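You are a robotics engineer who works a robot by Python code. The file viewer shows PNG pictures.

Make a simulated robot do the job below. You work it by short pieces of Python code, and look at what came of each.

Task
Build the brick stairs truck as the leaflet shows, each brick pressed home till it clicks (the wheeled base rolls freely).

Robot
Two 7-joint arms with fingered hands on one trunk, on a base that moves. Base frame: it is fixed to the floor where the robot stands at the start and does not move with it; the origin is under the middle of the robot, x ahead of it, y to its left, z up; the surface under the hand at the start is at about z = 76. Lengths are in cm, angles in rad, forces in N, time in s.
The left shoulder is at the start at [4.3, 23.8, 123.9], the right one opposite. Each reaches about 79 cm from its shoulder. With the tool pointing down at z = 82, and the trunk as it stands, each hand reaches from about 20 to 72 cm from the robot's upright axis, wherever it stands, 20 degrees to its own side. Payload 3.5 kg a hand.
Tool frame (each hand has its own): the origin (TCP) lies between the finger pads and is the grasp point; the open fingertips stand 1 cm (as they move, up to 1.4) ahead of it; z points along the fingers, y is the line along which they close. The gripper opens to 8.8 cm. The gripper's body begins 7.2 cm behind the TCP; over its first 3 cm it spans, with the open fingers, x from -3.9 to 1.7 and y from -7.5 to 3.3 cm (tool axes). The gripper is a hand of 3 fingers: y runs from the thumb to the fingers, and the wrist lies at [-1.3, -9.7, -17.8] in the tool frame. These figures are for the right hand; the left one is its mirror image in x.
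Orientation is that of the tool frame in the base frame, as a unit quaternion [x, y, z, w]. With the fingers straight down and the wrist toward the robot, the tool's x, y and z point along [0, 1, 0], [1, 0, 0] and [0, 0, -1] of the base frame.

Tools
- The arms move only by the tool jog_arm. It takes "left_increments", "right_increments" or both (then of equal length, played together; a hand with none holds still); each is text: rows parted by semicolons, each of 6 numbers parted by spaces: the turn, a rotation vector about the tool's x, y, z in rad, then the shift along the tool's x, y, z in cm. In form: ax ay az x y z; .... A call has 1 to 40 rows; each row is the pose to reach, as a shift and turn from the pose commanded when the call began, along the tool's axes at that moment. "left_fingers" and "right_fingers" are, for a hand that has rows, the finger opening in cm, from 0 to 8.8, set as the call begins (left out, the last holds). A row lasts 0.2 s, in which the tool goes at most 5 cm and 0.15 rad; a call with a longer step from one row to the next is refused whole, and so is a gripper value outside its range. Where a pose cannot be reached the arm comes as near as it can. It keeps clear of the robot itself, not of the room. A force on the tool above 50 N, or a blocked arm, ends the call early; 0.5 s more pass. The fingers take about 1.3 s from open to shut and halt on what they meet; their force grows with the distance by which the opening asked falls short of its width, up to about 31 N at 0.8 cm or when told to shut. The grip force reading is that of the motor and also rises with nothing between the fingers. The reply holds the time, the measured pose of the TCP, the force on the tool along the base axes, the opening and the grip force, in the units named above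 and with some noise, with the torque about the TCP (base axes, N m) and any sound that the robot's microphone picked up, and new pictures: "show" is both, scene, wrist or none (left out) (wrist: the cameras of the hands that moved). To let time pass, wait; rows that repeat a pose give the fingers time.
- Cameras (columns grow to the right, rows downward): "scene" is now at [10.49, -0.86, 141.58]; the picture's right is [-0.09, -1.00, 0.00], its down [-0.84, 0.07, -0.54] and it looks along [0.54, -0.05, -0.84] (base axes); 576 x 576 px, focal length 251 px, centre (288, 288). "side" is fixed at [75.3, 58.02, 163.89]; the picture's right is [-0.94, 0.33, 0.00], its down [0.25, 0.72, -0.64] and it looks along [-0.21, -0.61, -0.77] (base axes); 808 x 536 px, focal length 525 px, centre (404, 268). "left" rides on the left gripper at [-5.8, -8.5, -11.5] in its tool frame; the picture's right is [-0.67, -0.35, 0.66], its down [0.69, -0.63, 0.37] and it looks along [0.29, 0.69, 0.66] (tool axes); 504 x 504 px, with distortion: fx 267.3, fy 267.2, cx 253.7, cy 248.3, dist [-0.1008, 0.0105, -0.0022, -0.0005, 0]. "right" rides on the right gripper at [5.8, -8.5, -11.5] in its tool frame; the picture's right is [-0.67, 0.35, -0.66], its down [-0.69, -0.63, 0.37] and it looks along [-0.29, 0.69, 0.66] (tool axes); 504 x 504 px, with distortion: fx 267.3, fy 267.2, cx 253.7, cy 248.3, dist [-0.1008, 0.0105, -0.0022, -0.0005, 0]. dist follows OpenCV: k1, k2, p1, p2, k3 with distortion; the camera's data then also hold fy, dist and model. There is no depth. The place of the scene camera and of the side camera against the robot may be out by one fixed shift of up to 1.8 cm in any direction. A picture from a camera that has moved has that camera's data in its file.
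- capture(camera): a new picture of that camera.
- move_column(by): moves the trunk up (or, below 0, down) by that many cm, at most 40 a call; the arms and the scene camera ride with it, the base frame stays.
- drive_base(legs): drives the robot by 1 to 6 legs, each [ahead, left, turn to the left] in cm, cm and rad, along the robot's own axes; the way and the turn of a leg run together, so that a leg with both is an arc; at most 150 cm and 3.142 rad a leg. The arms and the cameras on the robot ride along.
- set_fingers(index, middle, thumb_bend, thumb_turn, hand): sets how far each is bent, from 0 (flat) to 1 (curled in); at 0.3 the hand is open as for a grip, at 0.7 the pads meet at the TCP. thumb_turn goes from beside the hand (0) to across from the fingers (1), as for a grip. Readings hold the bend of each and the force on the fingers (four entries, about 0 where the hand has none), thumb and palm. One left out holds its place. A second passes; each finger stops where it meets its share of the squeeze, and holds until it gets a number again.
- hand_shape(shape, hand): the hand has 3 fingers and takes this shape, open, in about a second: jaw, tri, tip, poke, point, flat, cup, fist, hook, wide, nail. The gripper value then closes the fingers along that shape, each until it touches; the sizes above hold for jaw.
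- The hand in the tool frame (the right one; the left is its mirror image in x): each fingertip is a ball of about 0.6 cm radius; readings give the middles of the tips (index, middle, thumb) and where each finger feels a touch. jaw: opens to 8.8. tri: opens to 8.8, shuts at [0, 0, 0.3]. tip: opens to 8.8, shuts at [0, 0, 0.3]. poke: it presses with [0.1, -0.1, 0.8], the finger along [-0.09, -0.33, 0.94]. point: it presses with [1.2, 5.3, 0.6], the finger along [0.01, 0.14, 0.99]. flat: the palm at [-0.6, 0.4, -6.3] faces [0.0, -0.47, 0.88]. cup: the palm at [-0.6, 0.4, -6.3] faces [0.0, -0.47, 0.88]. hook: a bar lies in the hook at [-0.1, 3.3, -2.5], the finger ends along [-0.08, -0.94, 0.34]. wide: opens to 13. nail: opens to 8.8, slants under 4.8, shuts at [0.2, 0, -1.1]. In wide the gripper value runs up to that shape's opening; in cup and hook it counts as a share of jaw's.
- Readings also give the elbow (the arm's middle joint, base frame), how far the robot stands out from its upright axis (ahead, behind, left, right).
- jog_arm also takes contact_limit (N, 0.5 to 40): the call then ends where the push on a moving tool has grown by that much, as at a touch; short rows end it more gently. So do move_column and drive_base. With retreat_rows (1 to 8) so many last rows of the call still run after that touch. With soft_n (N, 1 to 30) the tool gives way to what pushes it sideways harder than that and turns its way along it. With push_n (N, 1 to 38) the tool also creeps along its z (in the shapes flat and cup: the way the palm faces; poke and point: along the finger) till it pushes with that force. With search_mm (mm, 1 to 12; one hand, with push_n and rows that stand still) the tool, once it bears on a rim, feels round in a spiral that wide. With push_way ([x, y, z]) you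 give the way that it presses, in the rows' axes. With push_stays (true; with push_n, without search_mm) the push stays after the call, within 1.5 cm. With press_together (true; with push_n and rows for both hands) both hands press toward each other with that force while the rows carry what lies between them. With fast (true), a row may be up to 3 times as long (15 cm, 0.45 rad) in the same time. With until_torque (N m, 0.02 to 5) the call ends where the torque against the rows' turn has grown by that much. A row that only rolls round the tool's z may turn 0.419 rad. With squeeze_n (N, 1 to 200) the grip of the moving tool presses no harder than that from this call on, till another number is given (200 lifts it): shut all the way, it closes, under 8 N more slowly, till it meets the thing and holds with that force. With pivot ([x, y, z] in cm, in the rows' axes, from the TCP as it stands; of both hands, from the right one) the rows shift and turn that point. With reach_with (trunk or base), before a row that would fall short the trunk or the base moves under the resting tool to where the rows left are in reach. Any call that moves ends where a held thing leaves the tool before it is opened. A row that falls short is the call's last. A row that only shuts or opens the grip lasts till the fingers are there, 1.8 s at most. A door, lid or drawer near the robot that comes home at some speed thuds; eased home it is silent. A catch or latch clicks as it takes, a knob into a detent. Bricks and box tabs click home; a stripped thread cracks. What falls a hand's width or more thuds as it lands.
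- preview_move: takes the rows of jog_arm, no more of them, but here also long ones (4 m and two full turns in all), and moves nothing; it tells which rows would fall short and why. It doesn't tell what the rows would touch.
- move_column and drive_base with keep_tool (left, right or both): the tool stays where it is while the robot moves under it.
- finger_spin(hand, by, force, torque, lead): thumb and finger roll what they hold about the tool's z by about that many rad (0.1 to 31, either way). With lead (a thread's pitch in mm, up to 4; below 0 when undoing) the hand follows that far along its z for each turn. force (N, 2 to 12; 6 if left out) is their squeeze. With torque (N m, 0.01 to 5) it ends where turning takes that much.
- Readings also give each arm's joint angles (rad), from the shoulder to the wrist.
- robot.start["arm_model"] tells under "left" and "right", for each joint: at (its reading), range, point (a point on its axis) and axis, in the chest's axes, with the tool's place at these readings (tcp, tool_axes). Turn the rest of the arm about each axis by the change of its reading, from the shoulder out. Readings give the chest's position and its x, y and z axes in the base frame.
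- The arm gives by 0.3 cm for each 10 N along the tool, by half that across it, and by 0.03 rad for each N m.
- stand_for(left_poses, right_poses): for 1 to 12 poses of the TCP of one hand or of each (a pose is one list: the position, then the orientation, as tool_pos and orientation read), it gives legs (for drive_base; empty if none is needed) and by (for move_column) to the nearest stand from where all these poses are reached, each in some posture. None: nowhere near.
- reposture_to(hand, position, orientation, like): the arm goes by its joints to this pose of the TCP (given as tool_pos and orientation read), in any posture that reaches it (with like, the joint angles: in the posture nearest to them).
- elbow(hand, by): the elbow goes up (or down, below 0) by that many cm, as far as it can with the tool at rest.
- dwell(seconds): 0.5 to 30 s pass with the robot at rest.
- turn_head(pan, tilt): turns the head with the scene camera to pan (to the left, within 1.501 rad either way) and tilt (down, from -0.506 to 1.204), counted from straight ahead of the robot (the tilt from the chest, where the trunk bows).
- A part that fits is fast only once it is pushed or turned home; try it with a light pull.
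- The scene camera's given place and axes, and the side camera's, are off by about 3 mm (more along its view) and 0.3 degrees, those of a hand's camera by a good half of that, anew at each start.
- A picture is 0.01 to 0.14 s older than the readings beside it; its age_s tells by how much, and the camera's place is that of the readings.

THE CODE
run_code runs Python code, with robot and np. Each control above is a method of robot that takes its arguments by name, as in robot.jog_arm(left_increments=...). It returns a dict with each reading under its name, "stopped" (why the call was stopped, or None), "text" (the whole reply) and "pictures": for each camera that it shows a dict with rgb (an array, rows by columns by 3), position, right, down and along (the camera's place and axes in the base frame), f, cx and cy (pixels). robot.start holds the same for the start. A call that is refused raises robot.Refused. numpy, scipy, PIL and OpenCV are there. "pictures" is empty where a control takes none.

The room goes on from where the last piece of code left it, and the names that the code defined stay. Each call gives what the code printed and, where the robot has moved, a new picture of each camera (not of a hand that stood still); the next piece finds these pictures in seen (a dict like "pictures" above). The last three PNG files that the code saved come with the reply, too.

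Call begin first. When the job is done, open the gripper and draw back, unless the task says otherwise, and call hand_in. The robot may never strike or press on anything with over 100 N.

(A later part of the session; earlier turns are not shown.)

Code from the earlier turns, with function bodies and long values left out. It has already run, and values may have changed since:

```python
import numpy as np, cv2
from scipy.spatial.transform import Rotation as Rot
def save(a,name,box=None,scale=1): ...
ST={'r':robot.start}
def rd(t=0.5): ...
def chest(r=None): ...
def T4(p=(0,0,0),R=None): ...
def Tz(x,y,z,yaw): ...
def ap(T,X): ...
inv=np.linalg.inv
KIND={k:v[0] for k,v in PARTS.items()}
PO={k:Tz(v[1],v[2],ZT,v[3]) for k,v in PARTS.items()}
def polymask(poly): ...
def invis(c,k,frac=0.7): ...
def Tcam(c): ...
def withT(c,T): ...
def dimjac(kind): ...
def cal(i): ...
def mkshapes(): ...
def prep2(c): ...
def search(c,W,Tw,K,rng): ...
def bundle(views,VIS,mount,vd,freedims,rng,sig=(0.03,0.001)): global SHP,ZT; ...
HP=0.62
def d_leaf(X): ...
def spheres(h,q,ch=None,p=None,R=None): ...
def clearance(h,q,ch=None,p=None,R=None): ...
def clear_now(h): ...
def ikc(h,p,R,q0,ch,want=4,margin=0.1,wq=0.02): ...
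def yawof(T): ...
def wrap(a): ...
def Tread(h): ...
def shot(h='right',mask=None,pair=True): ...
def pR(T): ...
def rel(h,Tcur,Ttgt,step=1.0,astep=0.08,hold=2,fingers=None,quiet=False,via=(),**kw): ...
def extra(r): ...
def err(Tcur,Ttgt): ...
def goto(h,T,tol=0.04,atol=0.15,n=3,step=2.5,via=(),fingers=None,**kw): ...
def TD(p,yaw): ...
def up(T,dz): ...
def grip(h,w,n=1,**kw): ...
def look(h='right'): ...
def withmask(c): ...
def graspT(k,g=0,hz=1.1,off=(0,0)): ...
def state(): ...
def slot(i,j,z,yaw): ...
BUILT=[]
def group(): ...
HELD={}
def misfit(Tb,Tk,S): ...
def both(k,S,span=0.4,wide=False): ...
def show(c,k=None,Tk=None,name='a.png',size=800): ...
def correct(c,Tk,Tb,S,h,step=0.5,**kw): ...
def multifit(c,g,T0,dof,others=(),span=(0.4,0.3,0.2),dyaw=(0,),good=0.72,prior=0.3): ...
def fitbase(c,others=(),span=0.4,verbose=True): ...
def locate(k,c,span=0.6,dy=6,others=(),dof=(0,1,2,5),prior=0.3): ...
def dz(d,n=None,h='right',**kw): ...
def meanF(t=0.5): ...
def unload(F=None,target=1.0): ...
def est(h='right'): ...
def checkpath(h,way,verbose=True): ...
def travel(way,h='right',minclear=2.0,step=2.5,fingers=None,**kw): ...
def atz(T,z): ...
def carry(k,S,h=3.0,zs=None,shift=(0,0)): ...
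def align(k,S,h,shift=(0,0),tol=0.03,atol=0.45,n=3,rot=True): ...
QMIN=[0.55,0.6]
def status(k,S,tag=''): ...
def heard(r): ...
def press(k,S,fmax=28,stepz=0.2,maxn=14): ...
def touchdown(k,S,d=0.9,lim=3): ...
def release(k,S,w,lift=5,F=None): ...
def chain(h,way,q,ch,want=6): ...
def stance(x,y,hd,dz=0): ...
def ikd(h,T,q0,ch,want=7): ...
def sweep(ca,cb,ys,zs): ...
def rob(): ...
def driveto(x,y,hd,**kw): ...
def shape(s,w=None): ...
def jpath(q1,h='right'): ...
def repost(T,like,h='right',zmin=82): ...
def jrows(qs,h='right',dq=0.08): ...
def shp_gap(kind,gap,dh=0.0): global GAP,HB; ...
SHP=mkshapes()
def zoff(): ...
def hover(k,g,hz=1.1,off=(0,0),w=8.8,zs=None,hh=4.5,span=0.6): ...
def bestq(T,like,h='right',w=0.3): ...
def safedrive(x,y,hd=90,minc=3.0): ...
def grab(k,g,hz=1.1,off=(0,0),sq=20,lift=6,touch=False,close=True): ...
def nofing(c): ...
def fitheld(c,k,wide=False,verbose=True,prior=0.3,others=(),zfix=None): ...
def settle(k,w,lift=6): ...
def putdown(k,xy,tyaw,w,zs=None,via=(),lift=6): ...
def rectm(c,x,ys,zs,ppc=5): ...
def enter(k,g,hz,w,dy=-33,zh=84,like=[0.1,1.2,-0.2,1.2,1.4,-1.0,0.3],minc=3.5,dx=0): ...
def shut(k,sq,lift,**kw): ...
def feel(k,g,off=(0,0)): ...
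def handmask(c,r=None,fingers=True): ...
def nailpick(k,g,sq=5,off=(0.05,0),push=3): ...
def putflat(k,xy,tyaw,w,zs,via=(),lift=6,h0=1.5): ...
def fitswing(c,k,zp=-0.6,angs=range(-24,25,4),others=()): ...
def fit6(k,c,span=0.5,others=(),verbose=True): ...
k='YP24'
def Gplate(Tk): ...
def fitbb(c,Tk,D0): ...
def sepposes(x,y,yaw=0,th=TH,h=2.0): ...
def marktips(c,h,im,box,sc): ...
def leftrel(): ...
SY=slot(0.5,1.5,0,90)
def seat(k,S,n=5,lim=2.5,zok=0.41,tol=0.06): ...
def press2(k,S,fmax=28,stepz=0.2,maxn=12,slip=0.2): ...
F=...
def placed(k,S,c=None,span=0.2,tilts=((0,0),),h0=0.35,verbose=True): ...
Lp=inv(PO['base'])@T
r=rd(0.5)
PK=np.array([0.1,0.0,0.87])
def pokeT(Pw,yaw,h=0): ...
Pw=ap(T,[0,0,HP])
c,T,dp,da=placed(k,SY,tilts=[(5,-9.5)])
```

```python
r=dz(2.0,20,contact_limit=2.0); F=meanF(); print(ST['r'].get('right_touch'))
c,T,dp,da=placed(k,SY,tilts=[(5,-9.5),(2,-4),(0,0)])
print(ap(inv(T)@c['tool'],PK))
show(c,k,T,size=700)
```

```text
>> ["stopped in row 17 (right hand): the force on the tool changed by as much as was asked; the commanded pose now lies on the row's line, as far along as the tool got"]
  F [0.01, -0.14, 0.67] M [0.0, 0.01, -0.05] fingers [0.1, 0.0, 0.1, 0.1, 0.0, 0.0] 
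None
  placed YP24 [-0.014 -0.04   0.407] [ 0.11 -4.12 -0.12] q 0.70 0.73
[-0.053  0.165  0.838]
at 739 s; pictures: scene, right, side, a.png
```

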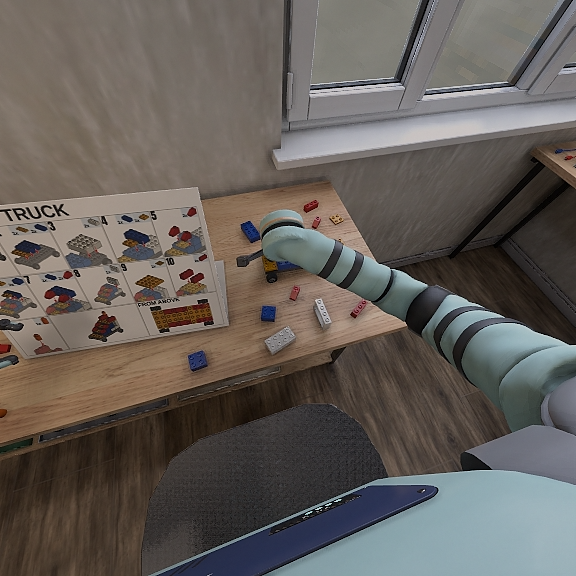

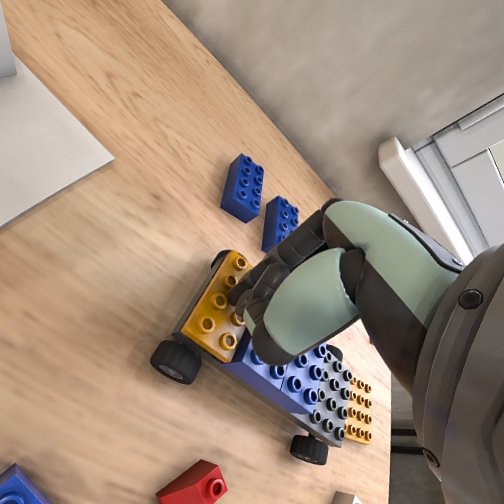

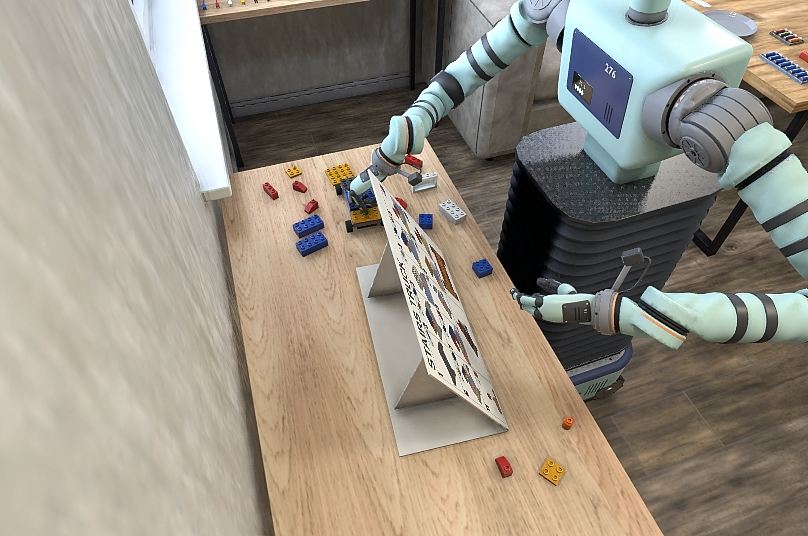

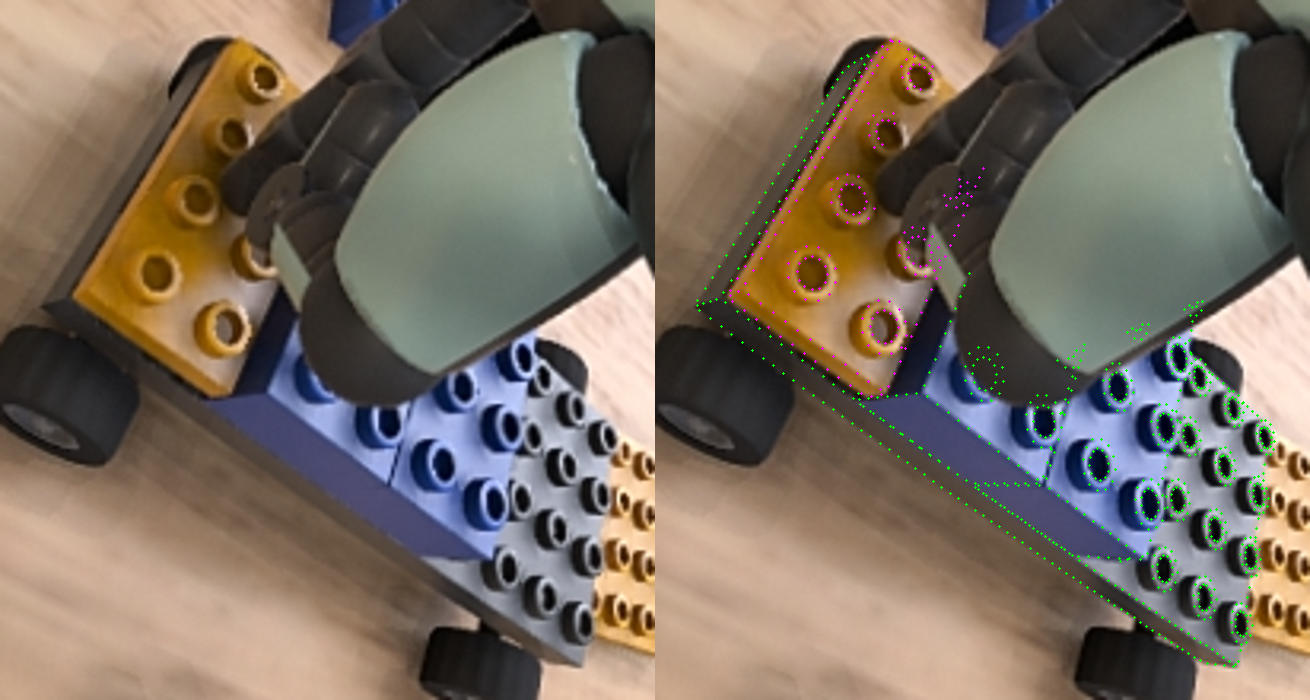

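```python
_hm2=handmask
def handmask(c,r=None,fingers=True):
    r=r or c['r']
    if r['right_shape']!='poke': return _hm2(c,r,fingers)
    m=np.zeros((504,504),np.uint8)
    cv2.fillPoly(m,[np.array([(224,300),(226,286),(245,262),(298,218),(330,195),(380,203),(470,260),(504,238),(504,504),(440,504),(408,440),(410,395),(355,325),(300,358),(278,369),(256,358),(249,335),(238,325),(234,308)],np.int32)],1)
    return m>0
def pokepress(k,S,fmax=30,stepz=0.25,maxn=12):
    clicked=False
    for i in range(maxn):
        r=dz(stepz,2); clicked|=heard(r); F=meanF(); clicked|=heard(ST['r'])
        c,T,dp,da=placed(k,S,h0=0.0 if clicked else 0.3); print('     tip in part',ap(inv(T)@c['tool'],PK),ST['r']['right_fingertips'][0])
        if clicked or F[2]>fmax or np.abs(da).max()>7 or np.abs(dp[:2]).max()>0.15: break
    return clicked,F
ok,F=pokepress(k,SY,fmax=26)
c=look(); show(c,k,PO[k],size=700); print(ok)
```

```text
F [1.06, -0.24, 4.46] M [0.02, 0.01, 0.01] fingers [5.6, 0.0, 0.0, 0.1, 0.0, 0.0] 
  placed YP24 [-0.012 -0.039  0.388] [ 0.06 -3.72  0.03] q 0.80 0.81
     tip in part [-0.065  0.174  0.786] [0.25, -0.04, 0.28]
  F [1.04, -0.06, 9.61] M [0.05, -0.01, -0.01] fingers [9.6, 0.0, 0.0, 0.0, 0.0, 0.0] 
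  placed YP24 [ 0.001 -0.026  0.347] [-0.13 -3.51  0.01] q 0.84 0.80
     tip in part [-0.027  0.192  0.847] [0.25, -0.04, 0.28]
  F [-0.38, -0.27, 13.24] M [0.04, -0.02, -0.01] fingers [13.0, 0.1, 0.0, 0.0, 0.0, 0.0] 
  placed YP24 [-0.014 -0.044  0.279] [-0.77 -7.33 -0.07] q 0.81 0.81
     tip in part [-0.061  0.192  0.823] [0.21, -0.04, 0.21]
False
at 744 s; pictures: scene, side, a.png
```

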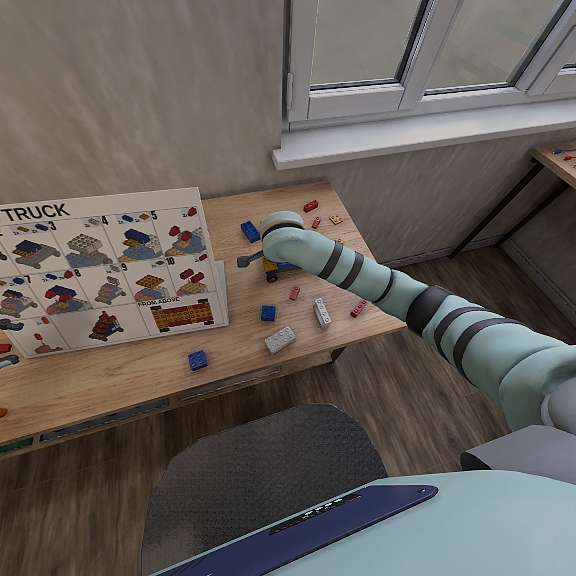

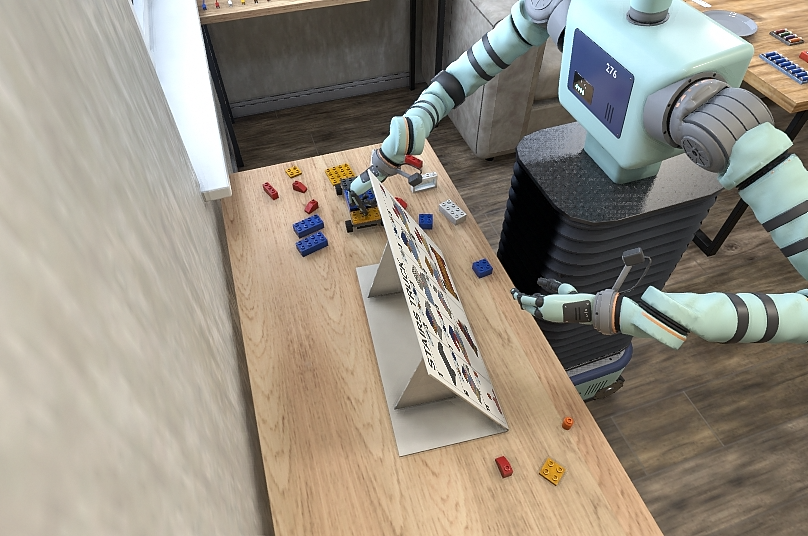

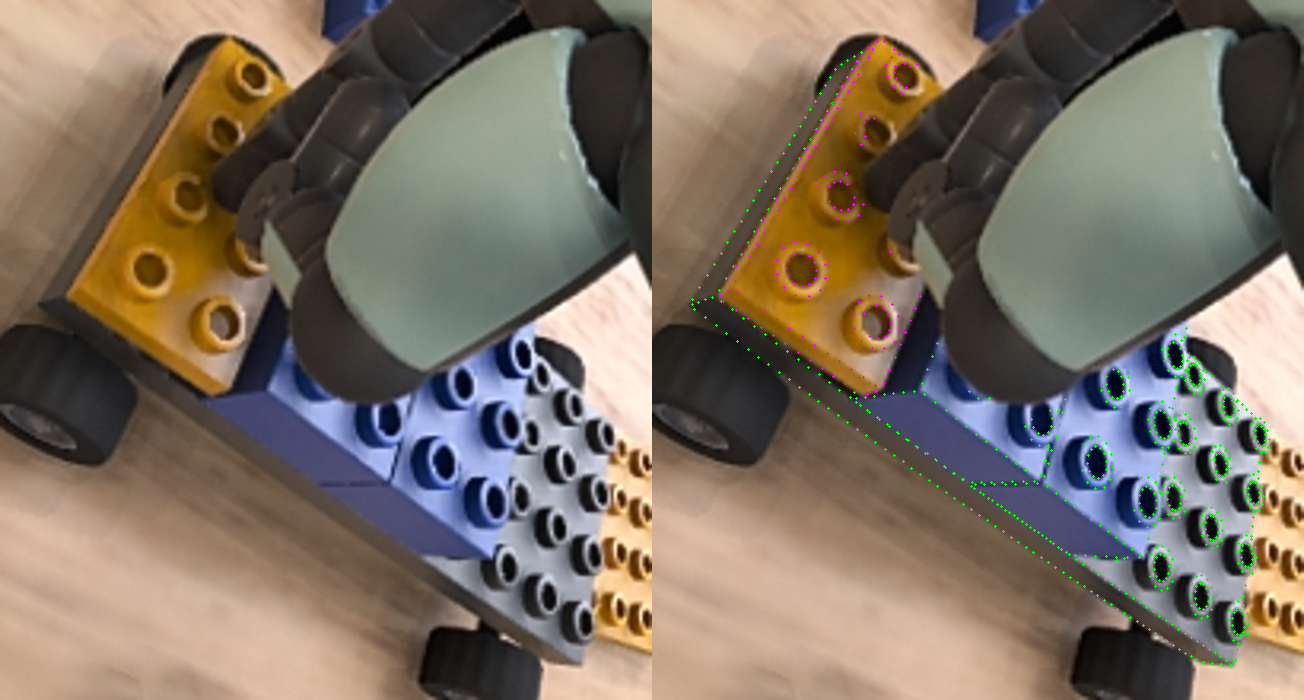

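```python
dz(-1.3,3)
c,T,dp,da=placed(k,SY,tilts=[(0,-7)],h0=0.15)
Pw=ap(T,[-0.05,-0.25,HP+0.15]); rel('right',c['tool'],pokeT(Pw,-5,0.5),step=0.3,quiet=True)
c,T,dp,da=placed(k,SY,tilts=[(0,-7)],h0=0.15); print(ap(inv(T)@c['tool'],PK))
r=dz(1.0,10,contact_limit=3.0); F=meanF()
def pokepress(k,S,fmax=30,stepz=0.25,maxn=12,amax=10):
    clicked=False
    for i in range(maxn):
        r=dz(stepz,2); clicked|=heard(r); F=meanF(); clicked|=heard(ST['r'])
        dp0,da0=misfit(PO['base'],PO[k],S)
        c,T,dp,da=placed(k,S,h0=0.0 if clicked else max(0,dp0[2]-0.027*np.hypot(*da0[:2])),tilts=[(0,0)]+([] if clicked else [tuple(da0[:2])])); print('     tip in part',ap(inv(T)@c['tool'],PK),ST['r']['right_fingertips'][0])
        if clicked or F[2]>fmax or np.abs(da).max()>amax or np.abs(dp[:2]).max()>0.15: break
    return clicked,F
ok,F=pokepress(k,SY,fmax=26)
c=look(); show(c,k,PO[k],size=700); print(ok)
```

```text
placed YP24 [ 0.002 -0.043  0.278] [-0.87 -7.52 -0.09] q 0.86 0.84
  placed YP24 [-0.009 -0.059  0.311] [-0.97 -7.19 -0.06] q 0.87 0.83
[-0.105 -0.415  1.276]
  >> ["stopped in row 8 (right hand): the force on the tool changed by as much as was asked; the commanded pose now lies on the row's line, as far along as the tool got"]
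  F [-0.45, -0.12, 0.87] M [0.0, 0.03, 0.0] fingers [0.1, 0.0, 0.0, 0.0, 0.1, 0.1] 
  F [1.27, -0.26, 3.02] M [0.0, -0.01, -0.02] fingers [3.5, 0.0, 0.0, 0.0, 0.0, 0.0] 
  placed YP24 [ 0.003 -0.037  0.26 ] [-0.99 -7.36 -0.1 ] q 0.87 0.80
     tip in part [-0.065  0.148  0.749] [0.21, -0.08, 0.23]
  F [0.29, -0.31, 10.08] M [0.07, -0.03, 0.01] fingers [10.9, 0.1, 0.0, 0.0, 0.0, 0.0] 
  placed YP24 [-0.031 -0.06   0.31 ] [-0.88 -7.32 -0.04] q 0.86 0.81
     tip in part [-0.046  0.171  0.765] [0.21, -0.08, 0.23]
  F [-1.31, 0.19, 14.86] M [0.08, -0.04, 0.0] fingers [15.0, 0.1, 0.0, 0.0, 0.0, 0.0] 
  placed YP24 [-0.008 -0.041  0.26 ] [-0.73 -7.78 -0.13] q 0.88 0.83
     tip in part [-0.077  0.179  0.762] [0.21, -0.08, 0.23]
  F [-4.01, 0.4, 19.92] M [0.05, -0.03, 0.0] fingers [20.9, 0.1, 0.0, 0.1, 0.1, 0.1] 
  placed YP24 [-0.019 -0.057  0.26 ] [-0.62 -7.37 -0.14] q 0.87 0.82
     tip in part [-0.175  0.195  0.795] [0.19, -0.01, 0.32]
  >> ['heard: click']
  F [-3.75, 0.13, 22.52] M [0.0, -0.06, 0.04] fingers [22.3, 0.0, 0.0, 0.0, 0.0, 0.0] 
  placed YP24 [-0.24  -0.338 -0.11 ] [ 1.05 -3.48  1.31] q 0.41 0.25
     tip in part [-0.364  0.452  1.083] [0.18, 0.09, 0.32]
True
at 757 s; pictures: scene, right, side, a.png
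```

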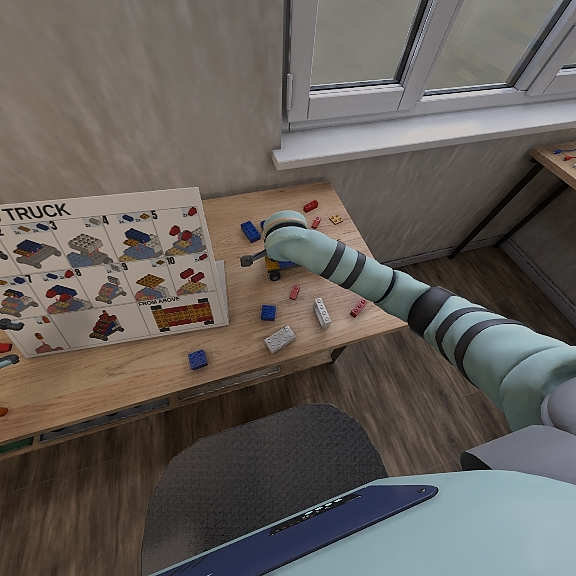

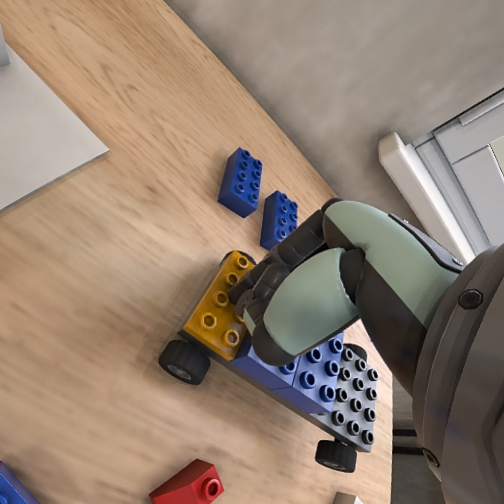

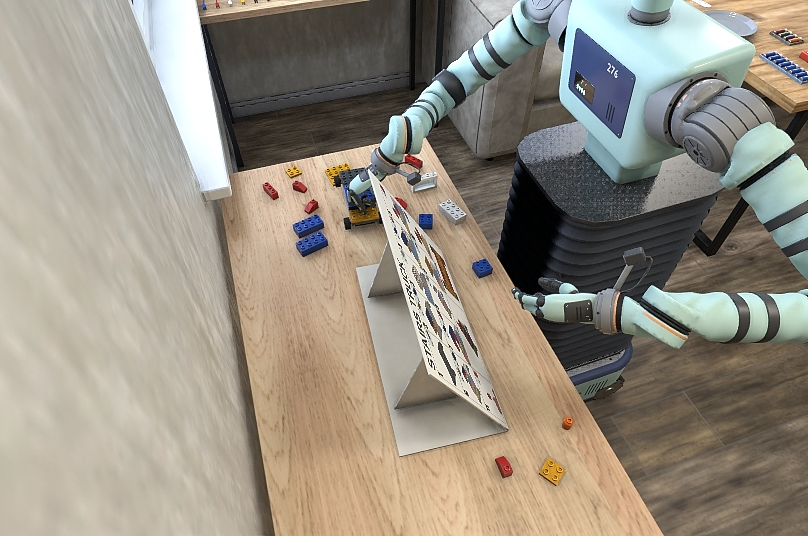

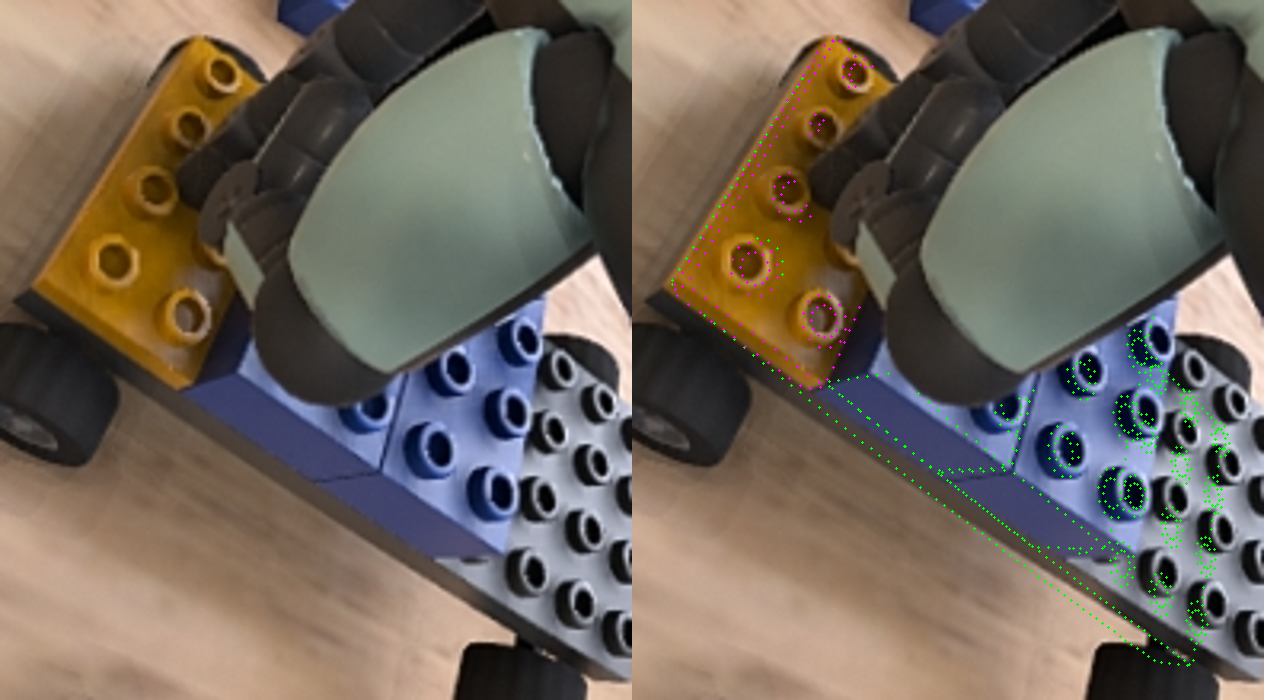

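```python
r=dz(-1.3,26); F=meanF()
dz(-3,4)
BUILT.append((k,SY)); PO['base']=Tz(56.3,-32.4,78.92,-95.1)
c=look(); fitbase(c,span=1.2); BUILT.pop(); c,T,dp,da=placed(k,SY,c,h0=0); BUILT.append((k,SY))
show(c,size=700)
```

```text
F [0.0, -0.03, 0.14] M [-0.01, 0.0, 0.0] fingers [0.1, 0.1, 0.0, 0.0, 0.0, 0.1] 
base p=[ 56.452 -32.557  78.89 ] yaw=-97.50 pitch=0.00 roll=0.00 q 0.84 moved [ 0.152 -0.157 -0.03 ]
  placed YP24 [-0.015 -0.027  0.074] [-0.17 -0.25 -0.08] q 0.84 0.83
at 765 s; pictures: scene, right, side, a.png
```

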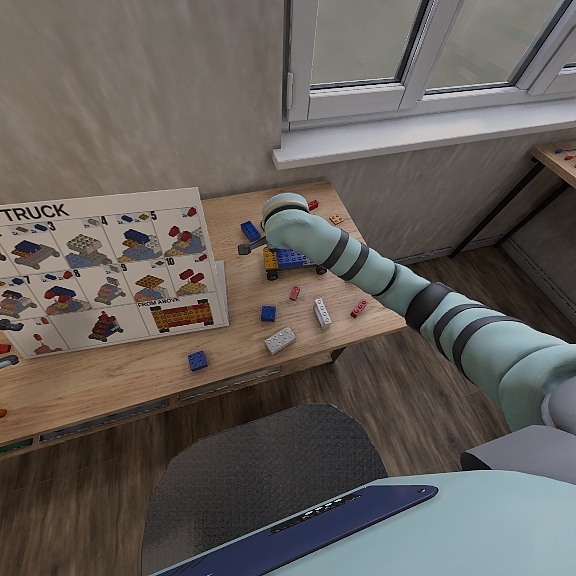

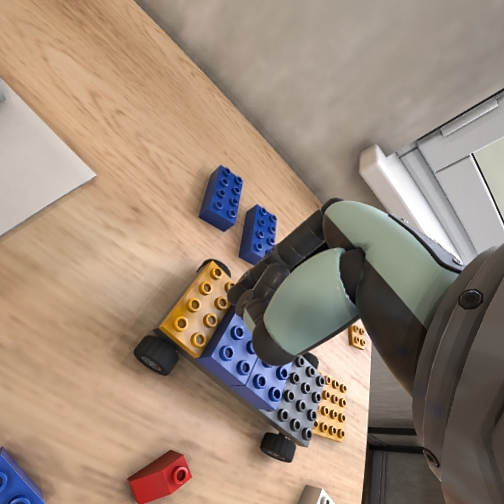

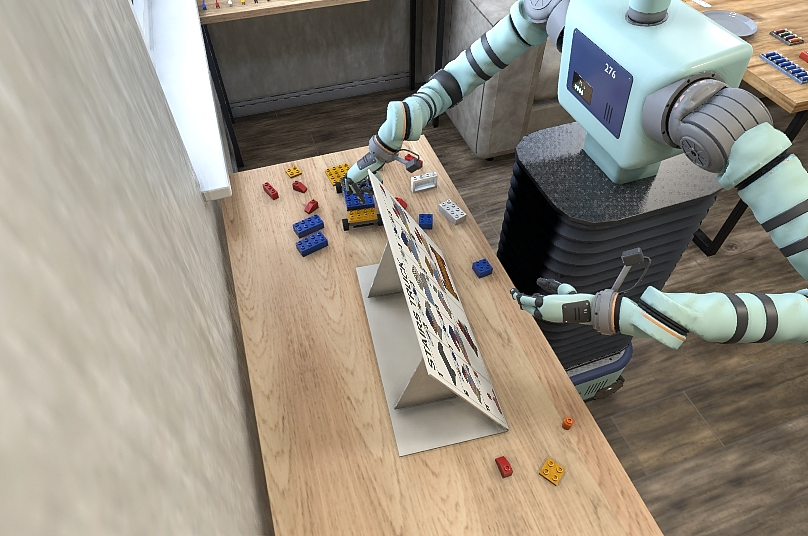

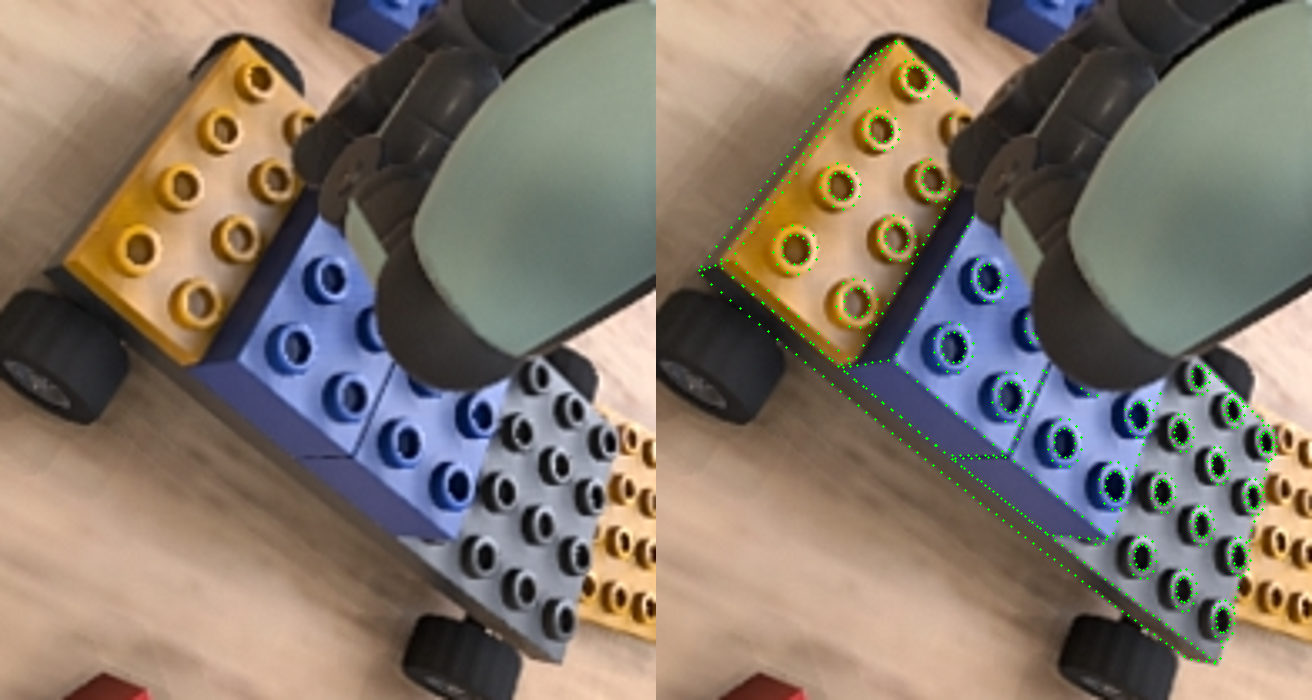

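```python
T0=est(); travel([atz(T0,88)]); shape('tri',8.8)
def iktest(T,st=None,q0=None):
    ch=chest() if st is None else stance(*st)
    q,e,a,b=ikc('right',*pR(T),q0 if q0 is not None else [0.6,0.55,-0.6,1.9,0.8,-1.7,1.5],ch); print('  ',st,'yaw %.0f'%(yawof(T)-90),q.round(2),'e %.2f leaf %.1f wall %.1f'%(e,a,b)); return q
iktest(graspT('W1',0))
for st in (None,(-5,-14,0,-8),(-5,0,0,-8),(-5,-28,0,-8)):
    iktest(graspT('W2',0),st); iktest(graspT('W2',180),st,[0.6,0.9,-0.6,1.9,1.6,-1.2,-0.3])
k='W1'; c=hover(k,0)
```

```text
path: leaflet 5.7 wall 27.3 table 12.5 ikerr 0.00 q [ 0.78  0.45 -0.53  1.84  0.96 -2.05  1.55]
travel -> [56.69, -25.96, 88.0] F [-0.5, 0.2, -0.7] q [ 0.8   0.46 -0.55  1.85  0.98 -2.06  1.59] clear [5.7, 18.0, 27.3, 12.9] 
   None yaw 69 [ 0.35  1.03 -0.35  1.59  1.96 -1.31 -0.7 ] e 0.00 leaf 28.6 wall 38.7
   None yaw -74 [ 0.09 -0.28 -0.6   1.88  0.2  -2.76  2.69] e 0.00 leaf 6.2 wall 47.5
   None yaw -254 [ 0.57  0.73 -0.79  1.97  1.74 -1.48 -0.48] e 0.00 leaf 9.0 wall 43.4
   (-5, -14, 0, -8) yaw -74 [ 0.37 -0.26 -0.43  1.63  0.3  -2.69  2.68] e 0.00 leaf 6.2 wall 47.5
   (-5, -14, 0, -8) yaw -254 [ 0.75  0.67 -0.82  1.64  1.88 -1.47 -0.65] e 0.00 leaf 9.0 wall 43.4
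   (-5, 0, 0, -8) yaw -74 [ 0.27  0.05 -0.29  1.9   0.46 -2.62  2.46] e 0.00 leaf 6.2 wall 47.5
   (-5, 0, 0, -8) yaw -254 [ 0.66  0.99 -0.79  1.62  2.15 -1.46 -0.98] e 0.00 leaf 9.0 wall 43.4
   (-5, -28, 0, -8) yaw -74 [ 0.58 -0.3  -0.64  1.32  0.5  -2.58  2.9 ] e 4.10 leaf 7.5 wall 48.6
   (-5, -28, 0, -8) yaw -254 [ 1.13  0.45 -1.28  1.44  1.86 -1.06 -0.57] e 0.00 leaf 9.0 wall 43.4
path: leaflet 5.6 wall 27.3 table 12.5 ikerr 0.00 q [ 0.32  0.94 -0.12  1.68  1.96 -1.59 -0.51]
travel -> [47.29, -47.0, 81.65] F [-0.5, -0.2, 0.5] q [ 0.32  0.96 -0.14  1.69  1.96 -1.55 -0.52] clear [28.4, 16.0, 38.7, 14.5] 
W1 p=[ 47.165 -46.838  75.847] yaw=69.12 pitch=0.00 roll=0.00 q 0.70 moved [-0.124  0.06   0.   ] 0.07
at 771 s; pictures: scene, right, side, h.png
```

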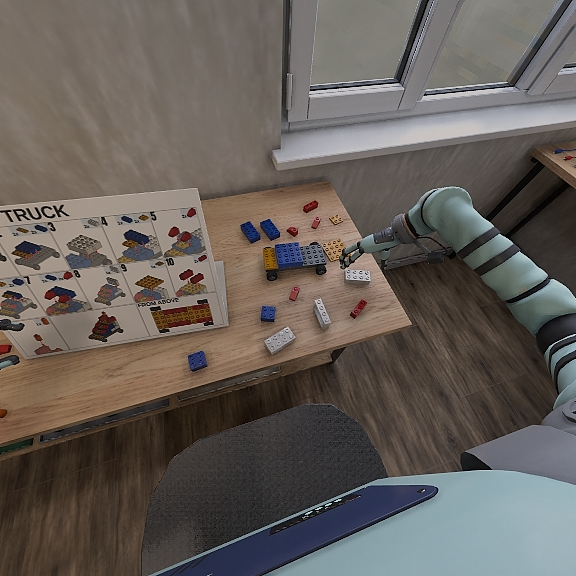

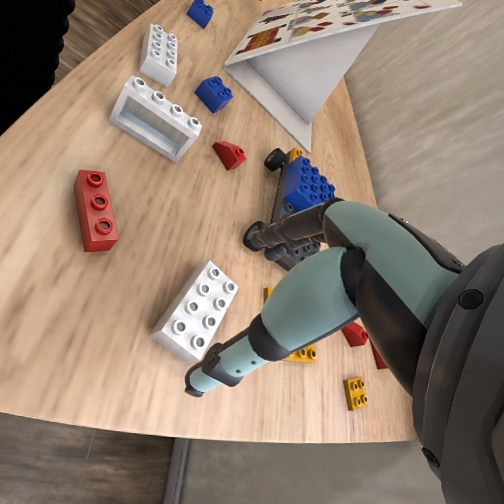

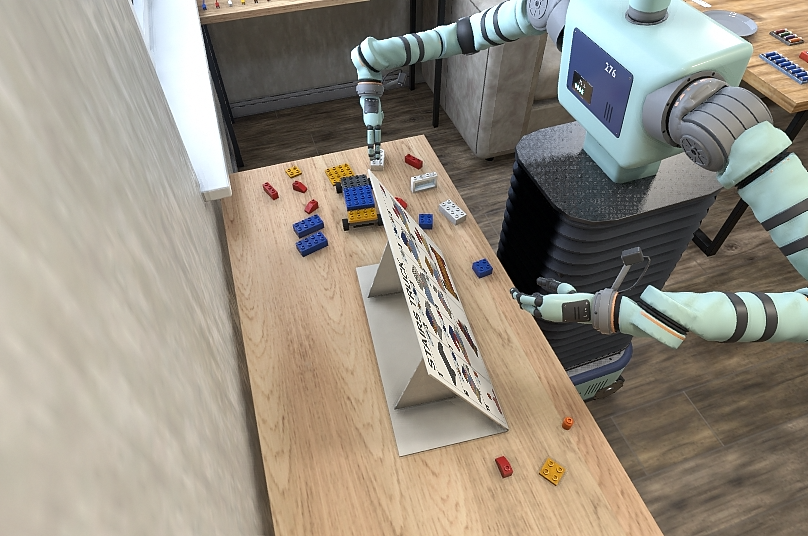

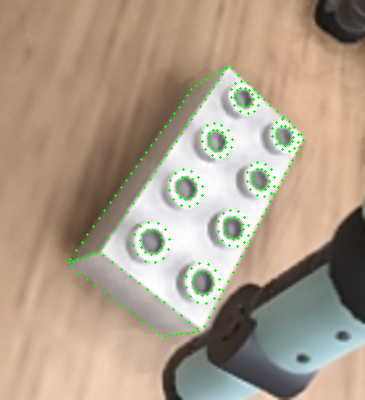

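```python
grip('right',8.0)
c=grab(k,0,hz=1.1,sq=20,lift=6)
S=slot(6.5,1.5,0,90)
c,Tk,Tb=carry(k,S,3.0,shift=(0.3,0))
```

```text
W1 p=[ 47.193 -46.847  75.847] yaw=69.13 pitch=0.00 roll=0.00 q 0.70 moved [ 0.027 -0.01   0.   ] 0.01
W1 p=[ 47.131 -46.912  75.847] yaw=69.07 pitch=0.00 roll=0.00 q 0.64 moved [-0.061 -0.065  0.   ] -0.07
W1 p=[ 47.084 -46.825  75.847] yaw=69.12 pitch=0.00 roll=0.00 q 0.67 moved [-0.047  0.087  0.   ] 0.05
W1 p=[ 47.119 -46.829  75.847] yaw=69.10 pitch=0.00 roll=0.00 q 0.69 moved [ 0.035 -0.004  0.   ] -0.02
W1 p=[ 47.213 -46.916  75.847] yaw=69.23 pitch=0.00 roll=0.00 q 0.67 moved [ 0.094 -0.087  0.   ] 0.13
z samples [77.2  77.15 77.4  77.28 77.08 77.27] tcp above table 1.38 off (array([0.021, 0.035, 0.068]), array([ 0.332, -0.045,  0.09 ]))
grip 0 5.68 [10.4, 8.4, 0.0, 0.0, 18.6, 0.2] [[0.83, 3.24, 0.28], [-0.74, 3.25, 0.34], [0.01, -3.08, 0.3]] [-0.36, 0.12, -0.17] [[0.7, 3.49, 0.38], [-0.7, 3.57, 0.32], [0.02, -3.5, 0.3]]
W1 p=[ 47.239 -46.921  75.847] yaw=69.98 pitch=0.00 roll=0.00 q 0.79 moved [ 0.025 -0.005  0.   ] 0.75
  in tool [-0.031  0.053  1.382]
held W1 in tool [-0.059  0.095  1.427] up [ 0.003 -0.009 -1.   ] change [ 0.041 -0.029 -0.046] [-0.25 -0.2   0.1 ] q 0.70
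path: leaflet 13.3 wall 28.1 table 13.4 ikerr 0.00 q [ 0.56  0.58 -0.39  1.87  0.86 -1.81  1.33]
travel -> [55.9, -35.63, 83.41] F [-0.1, -1.0, -0.7] q [ 0.59  0.63 -0.44  1.87  0.9  -1.8   1.39] clear [13.1, 18.0, 28.1, 13.7] 
held W1 in tool [-0.05   0.11   1.413] up [-0.006 -0.003 -1.   ] change [0.016 0.01  0.014] [ 0.52  0.37 -0.86] q 0.72
base p=[ 56.408 -32.502  79.002] yaw=-97.39 pitch=0.00 roll=0.00 q 0.77 moved [-0.043  0.052  0.115]
  misfit [0.117 0.111 2.985] [-0.67  0.62 -0.74]
at 785 s; pictures: scene, right, side, h.png, a.png
```

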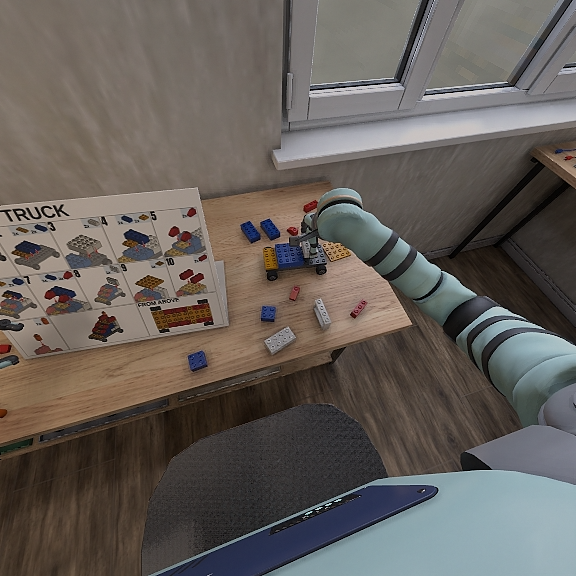

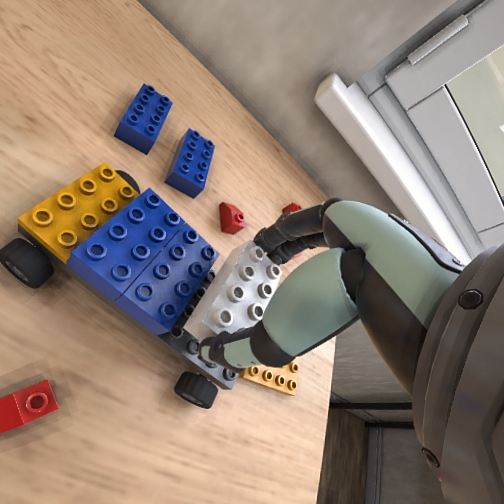

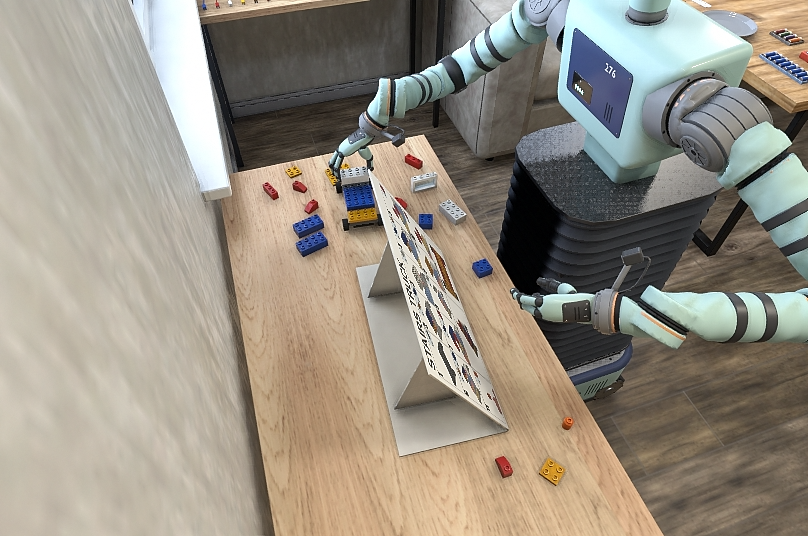

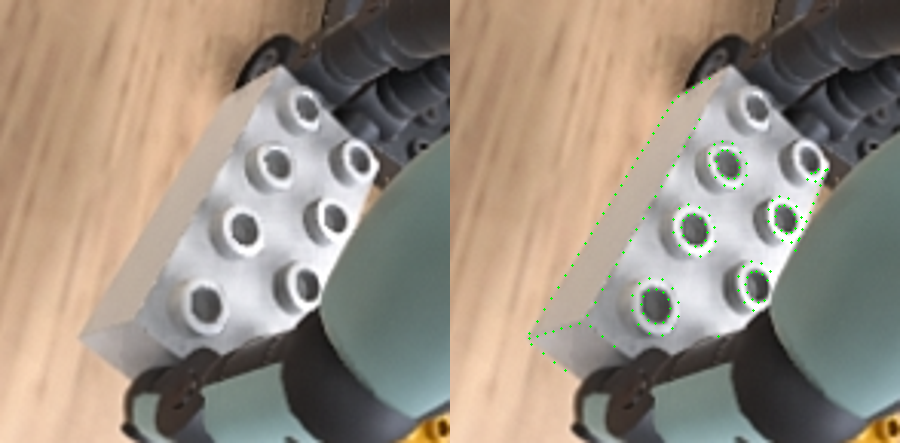

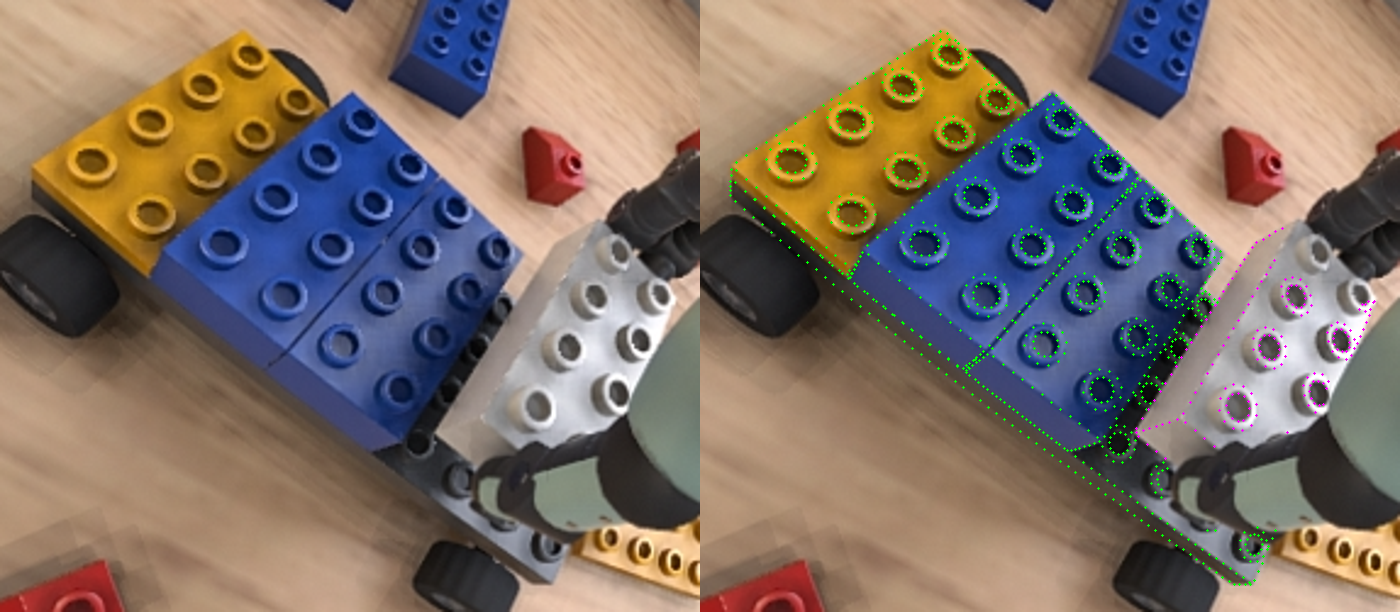

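```python
def go(k,S,h,shift=(0,0),tol=0.1,atol=0.8,n=3):
    S2=T4((shift[0],shift[1],0))@S
    for it in range(n+1):
        c=look(); Tk=fitheld(c,k,verbose=False); Tb=fitbase(c,[(SHP[KIND[k]],Tk)],0,verbose=False); dp,da=misfit(Tb,Tk,S2)
        print('  go',dp,da.round(2),'q %.2f %.2f'%(ST['qk'],ST['qb']))
        assert ST['qk']>QMIN[0] and ST['qb']>QMIN[1],'poor fit'
        if (np.abs(dp[:2]).max()<tol and abs(dp[2]-h)<0.15 and np.abs(da).max()<atol) or it==n: break
        r=correct(c,Tk,Tb,S2,h,step=0.3,contact_limit=3)
        assert not r['stopped'],'touched'
    return c,Tk,Tb
def approach(k,S,shift=(0,0),hs=(2.6,1.1)):
    for i,h in enumerate(hs): go(k,S,h,shift=np.array(shift)*(1 if i==0 else 0.7),tol=0.14,atol=1.2,n=2)
    go(k,S,0.72,tol=0.06,atol=0.7,n=3)
    r=dz(0.6,10,contact_limit=2.5); meanF()
approach(k,S,(0.3,0)); ok=seat(k,S,n=4); print('seated',ok)
if ok:
    ok,F=press(k,S,stepz=0.25); print('clicked',ok)
    if ok: c=release(k,S,8.2,F=F)
```

```text
go [-0.184  0.112  2.983] [-0.67  0.67 -0.73] q 0.69 0.78
  go [-0.02  -0.041  2.591] [-0.06  0.02  0.2 ] q 0.73 0.81
  go [ 0.069 -0.043  2.594] [-0.05  0.01  0.2 ] q 0.75 0.80
  go [0.098 0.046 1.086] [-0.07 -0.14  0.4 ] q 0.84 0.80
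  go [0.307 0.045 1.087] [-0.06 -0.13  0.41] q 0.84 0.80
  go [-0.006  0.012  0.688] [-0.2  -0.27 -0.11] q 0.79 0.81
  >> ["stopped in row 9 (right hand): the force on the tool changed by as much as was asked; the commanded pose now lies on the row's line, as far along as the tool got"]
  F [1.47, -0.2, 1.7] M [0.01, -0.02, -0.04] fingers [11.2, 9.8, 0.1, 0.0, 19.7, 0.0] 
   seat misfit [-0.001 -0.016  0.369] [-0.17 -0.58 -0.22] held [-0.098  0.137  1.401] q 0.81 0.82
seated True
  F [-0.5, 0.02, 5.58] M [-0.03, 0.01, -0.07] fingers [10.3, 8.9, 0.0, 0.0, 20.1, 0.1] 
    misfit [ 0.001 -0.012  0.344] [-0.16 -0.45 -0.23] held [-0.109  0.11   1.366] q 0.78 0.82
  F [0.85, 0.22, 9.7] M [0.01, -0.02, -0.03] fingers [10.9, 9.5, 0.0, 0.0, 19.8, 0.0] 
    misfit [-0.052 -0.041  0.366] [-0.13  0.43 -0.06] held [-0.057  0.09   1.293] q 0.75 0.81
  F [0.7, 0.24, 14.36] M [0.04, 0.01, -0.04] fingers [9.8, 9.5, 0.0, 0.0, 19.3, 0.0] 
    misfit [-0.008 -0.014  0.32 ] [-0.08 -0.31 -0.14] held [-0.066  0.095  1.277] q 0.78 0.82
  F [0.7, -0.23, 18.2] M [0.0, -0.01, -0.03] fingers [10.1, 9.9, 0.0, 0.0, 19.2, 0.0] 
    misfit [-0.014 -0.005  0.303] [ 0.11 -0.07 -0.1 ] held [-0.057  0.119  1.252] q 0.82 0.80
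  F [-1.25, 0.17, 20.41] M [0.0, 0.02, -0.03] fingers [9.1, 9.6, 0.0, 0.0, 20.0, 0.0] 
    misfit [-0.011 -0.006  0.295] [ 0.08 -0.12 -0.15] held [-0.061  0.091  1.218] q 0.78 0.82
  F [-1.13, 0.24, 21.72] M [0.04, 0.01, -0.02] fingers [9.4, 10.0, 0.1, 0.0, 20.1, 0.0] 
    misfit [-0.029  0.005  0.169] [0.71 4.63 0.03] held [-0.003  0.104  1.058] q 0.79 0.80
clicked False
at 800 s; pictures: scene, right, side
```

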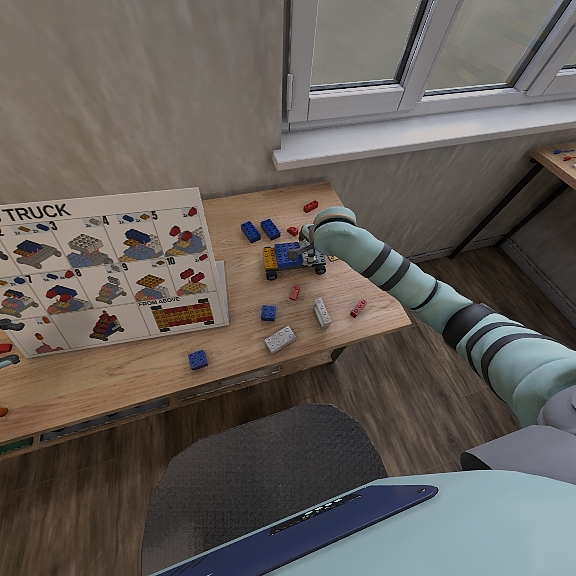

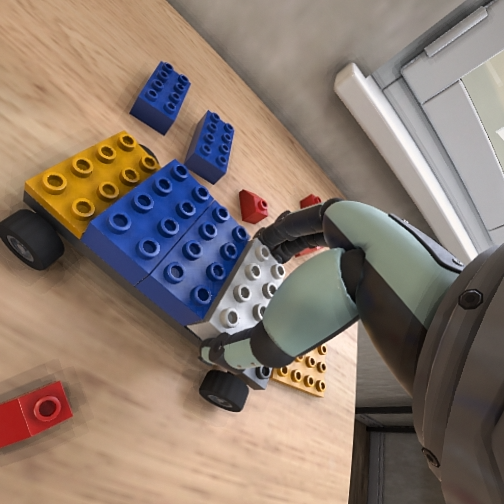

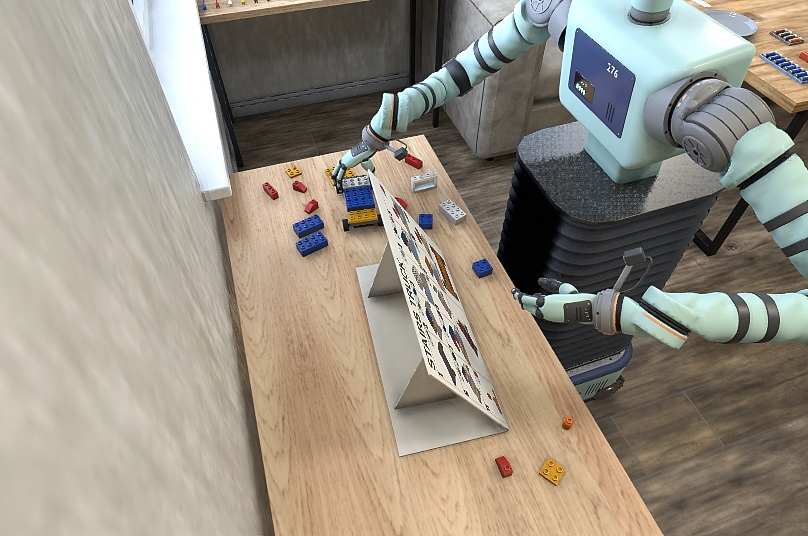

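```python
r=grip('right',0,squeeze_n=30); F=meanF(); ok=heard(r) or heard(ST['r'])
def press(k,S,fmax=30,stepz=0.25,maxn=14,amax=8,slip=0.5):
    clicked=False; z0=HELD[k][2,3]
    for i in range(maxn):
        r=dz(stepz,2); clicked|=heard(r); F=meanF(); clicked|=heard(ST['r'])
        c,Tk,dp,da=status(k,S)
        if clicked or F[2]>fmax or np.abs(da).max()>amax or np.abs(dp[:2]).max()>0.15 or z0-HELD[k][2,3]>slip: break
    return clicked,F
if not ok: ok,F=press(k,S,maxn=4,slip=0.3)
print('clicked',ok)
if ok: c=release(k,S,8.2,F=F)
```

```text
F [-1.32, 0.29, 21.3] M [0.01, 0.04, -0.01] fingers [14.4, 15.1, 0.0, 0.0, 30.2, 0.1] 
  F [0.82, -0.22, 19.92] M [-0.01, 0.02, -0.03] fingers [14.7, 15.4, 0.0, 0.0, 29.5, 0.0] 
    misfit [-0.018  0.003  0.017] [ 0.1   0.66 -0.11] held [-0.086  0.126  0.877] q 0.79 0.78
  >> ['heard: click']
  F [-1.8, 0.07, 20.47] M [-0.03, -0.03, 0.0] fingers [13.6, 14.7, 0.1, 0.0, 29.5, 0.0] 
    misfit [-0.036  0.002  0.016] [0.23 0.92 0.02] held [-0.07   0.108  0.699] q 0.76 0.77
clicked True
  F [1.37, -0.25, 7.23] M [0.0, -0.09, 0.04] fingers [14.6, 15.5, 0.0, 0.0, 28.5, 0.1] 
  F [-0.79, -0.29, 3.46] M [-0.01, -0.02, 0.02] fingers [14.2, 14.0, 0.0, 0.1, 28.9, 0.1] 
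  F [-1.75, 0.19, 1.14] M [0.03, -0.1, 0.02] fingers [14.1, 13.5, 0.1, 0.0, 29.1, 0.0] 
base p=[ 56.435 -32.464  78.92 ] yaw=-97.56 pitch=0.00 roll=0.00 q 0.81 moved [0.007 0.027 0.04 ]
at 812 s; pictures: scene, right, side, a.png
```

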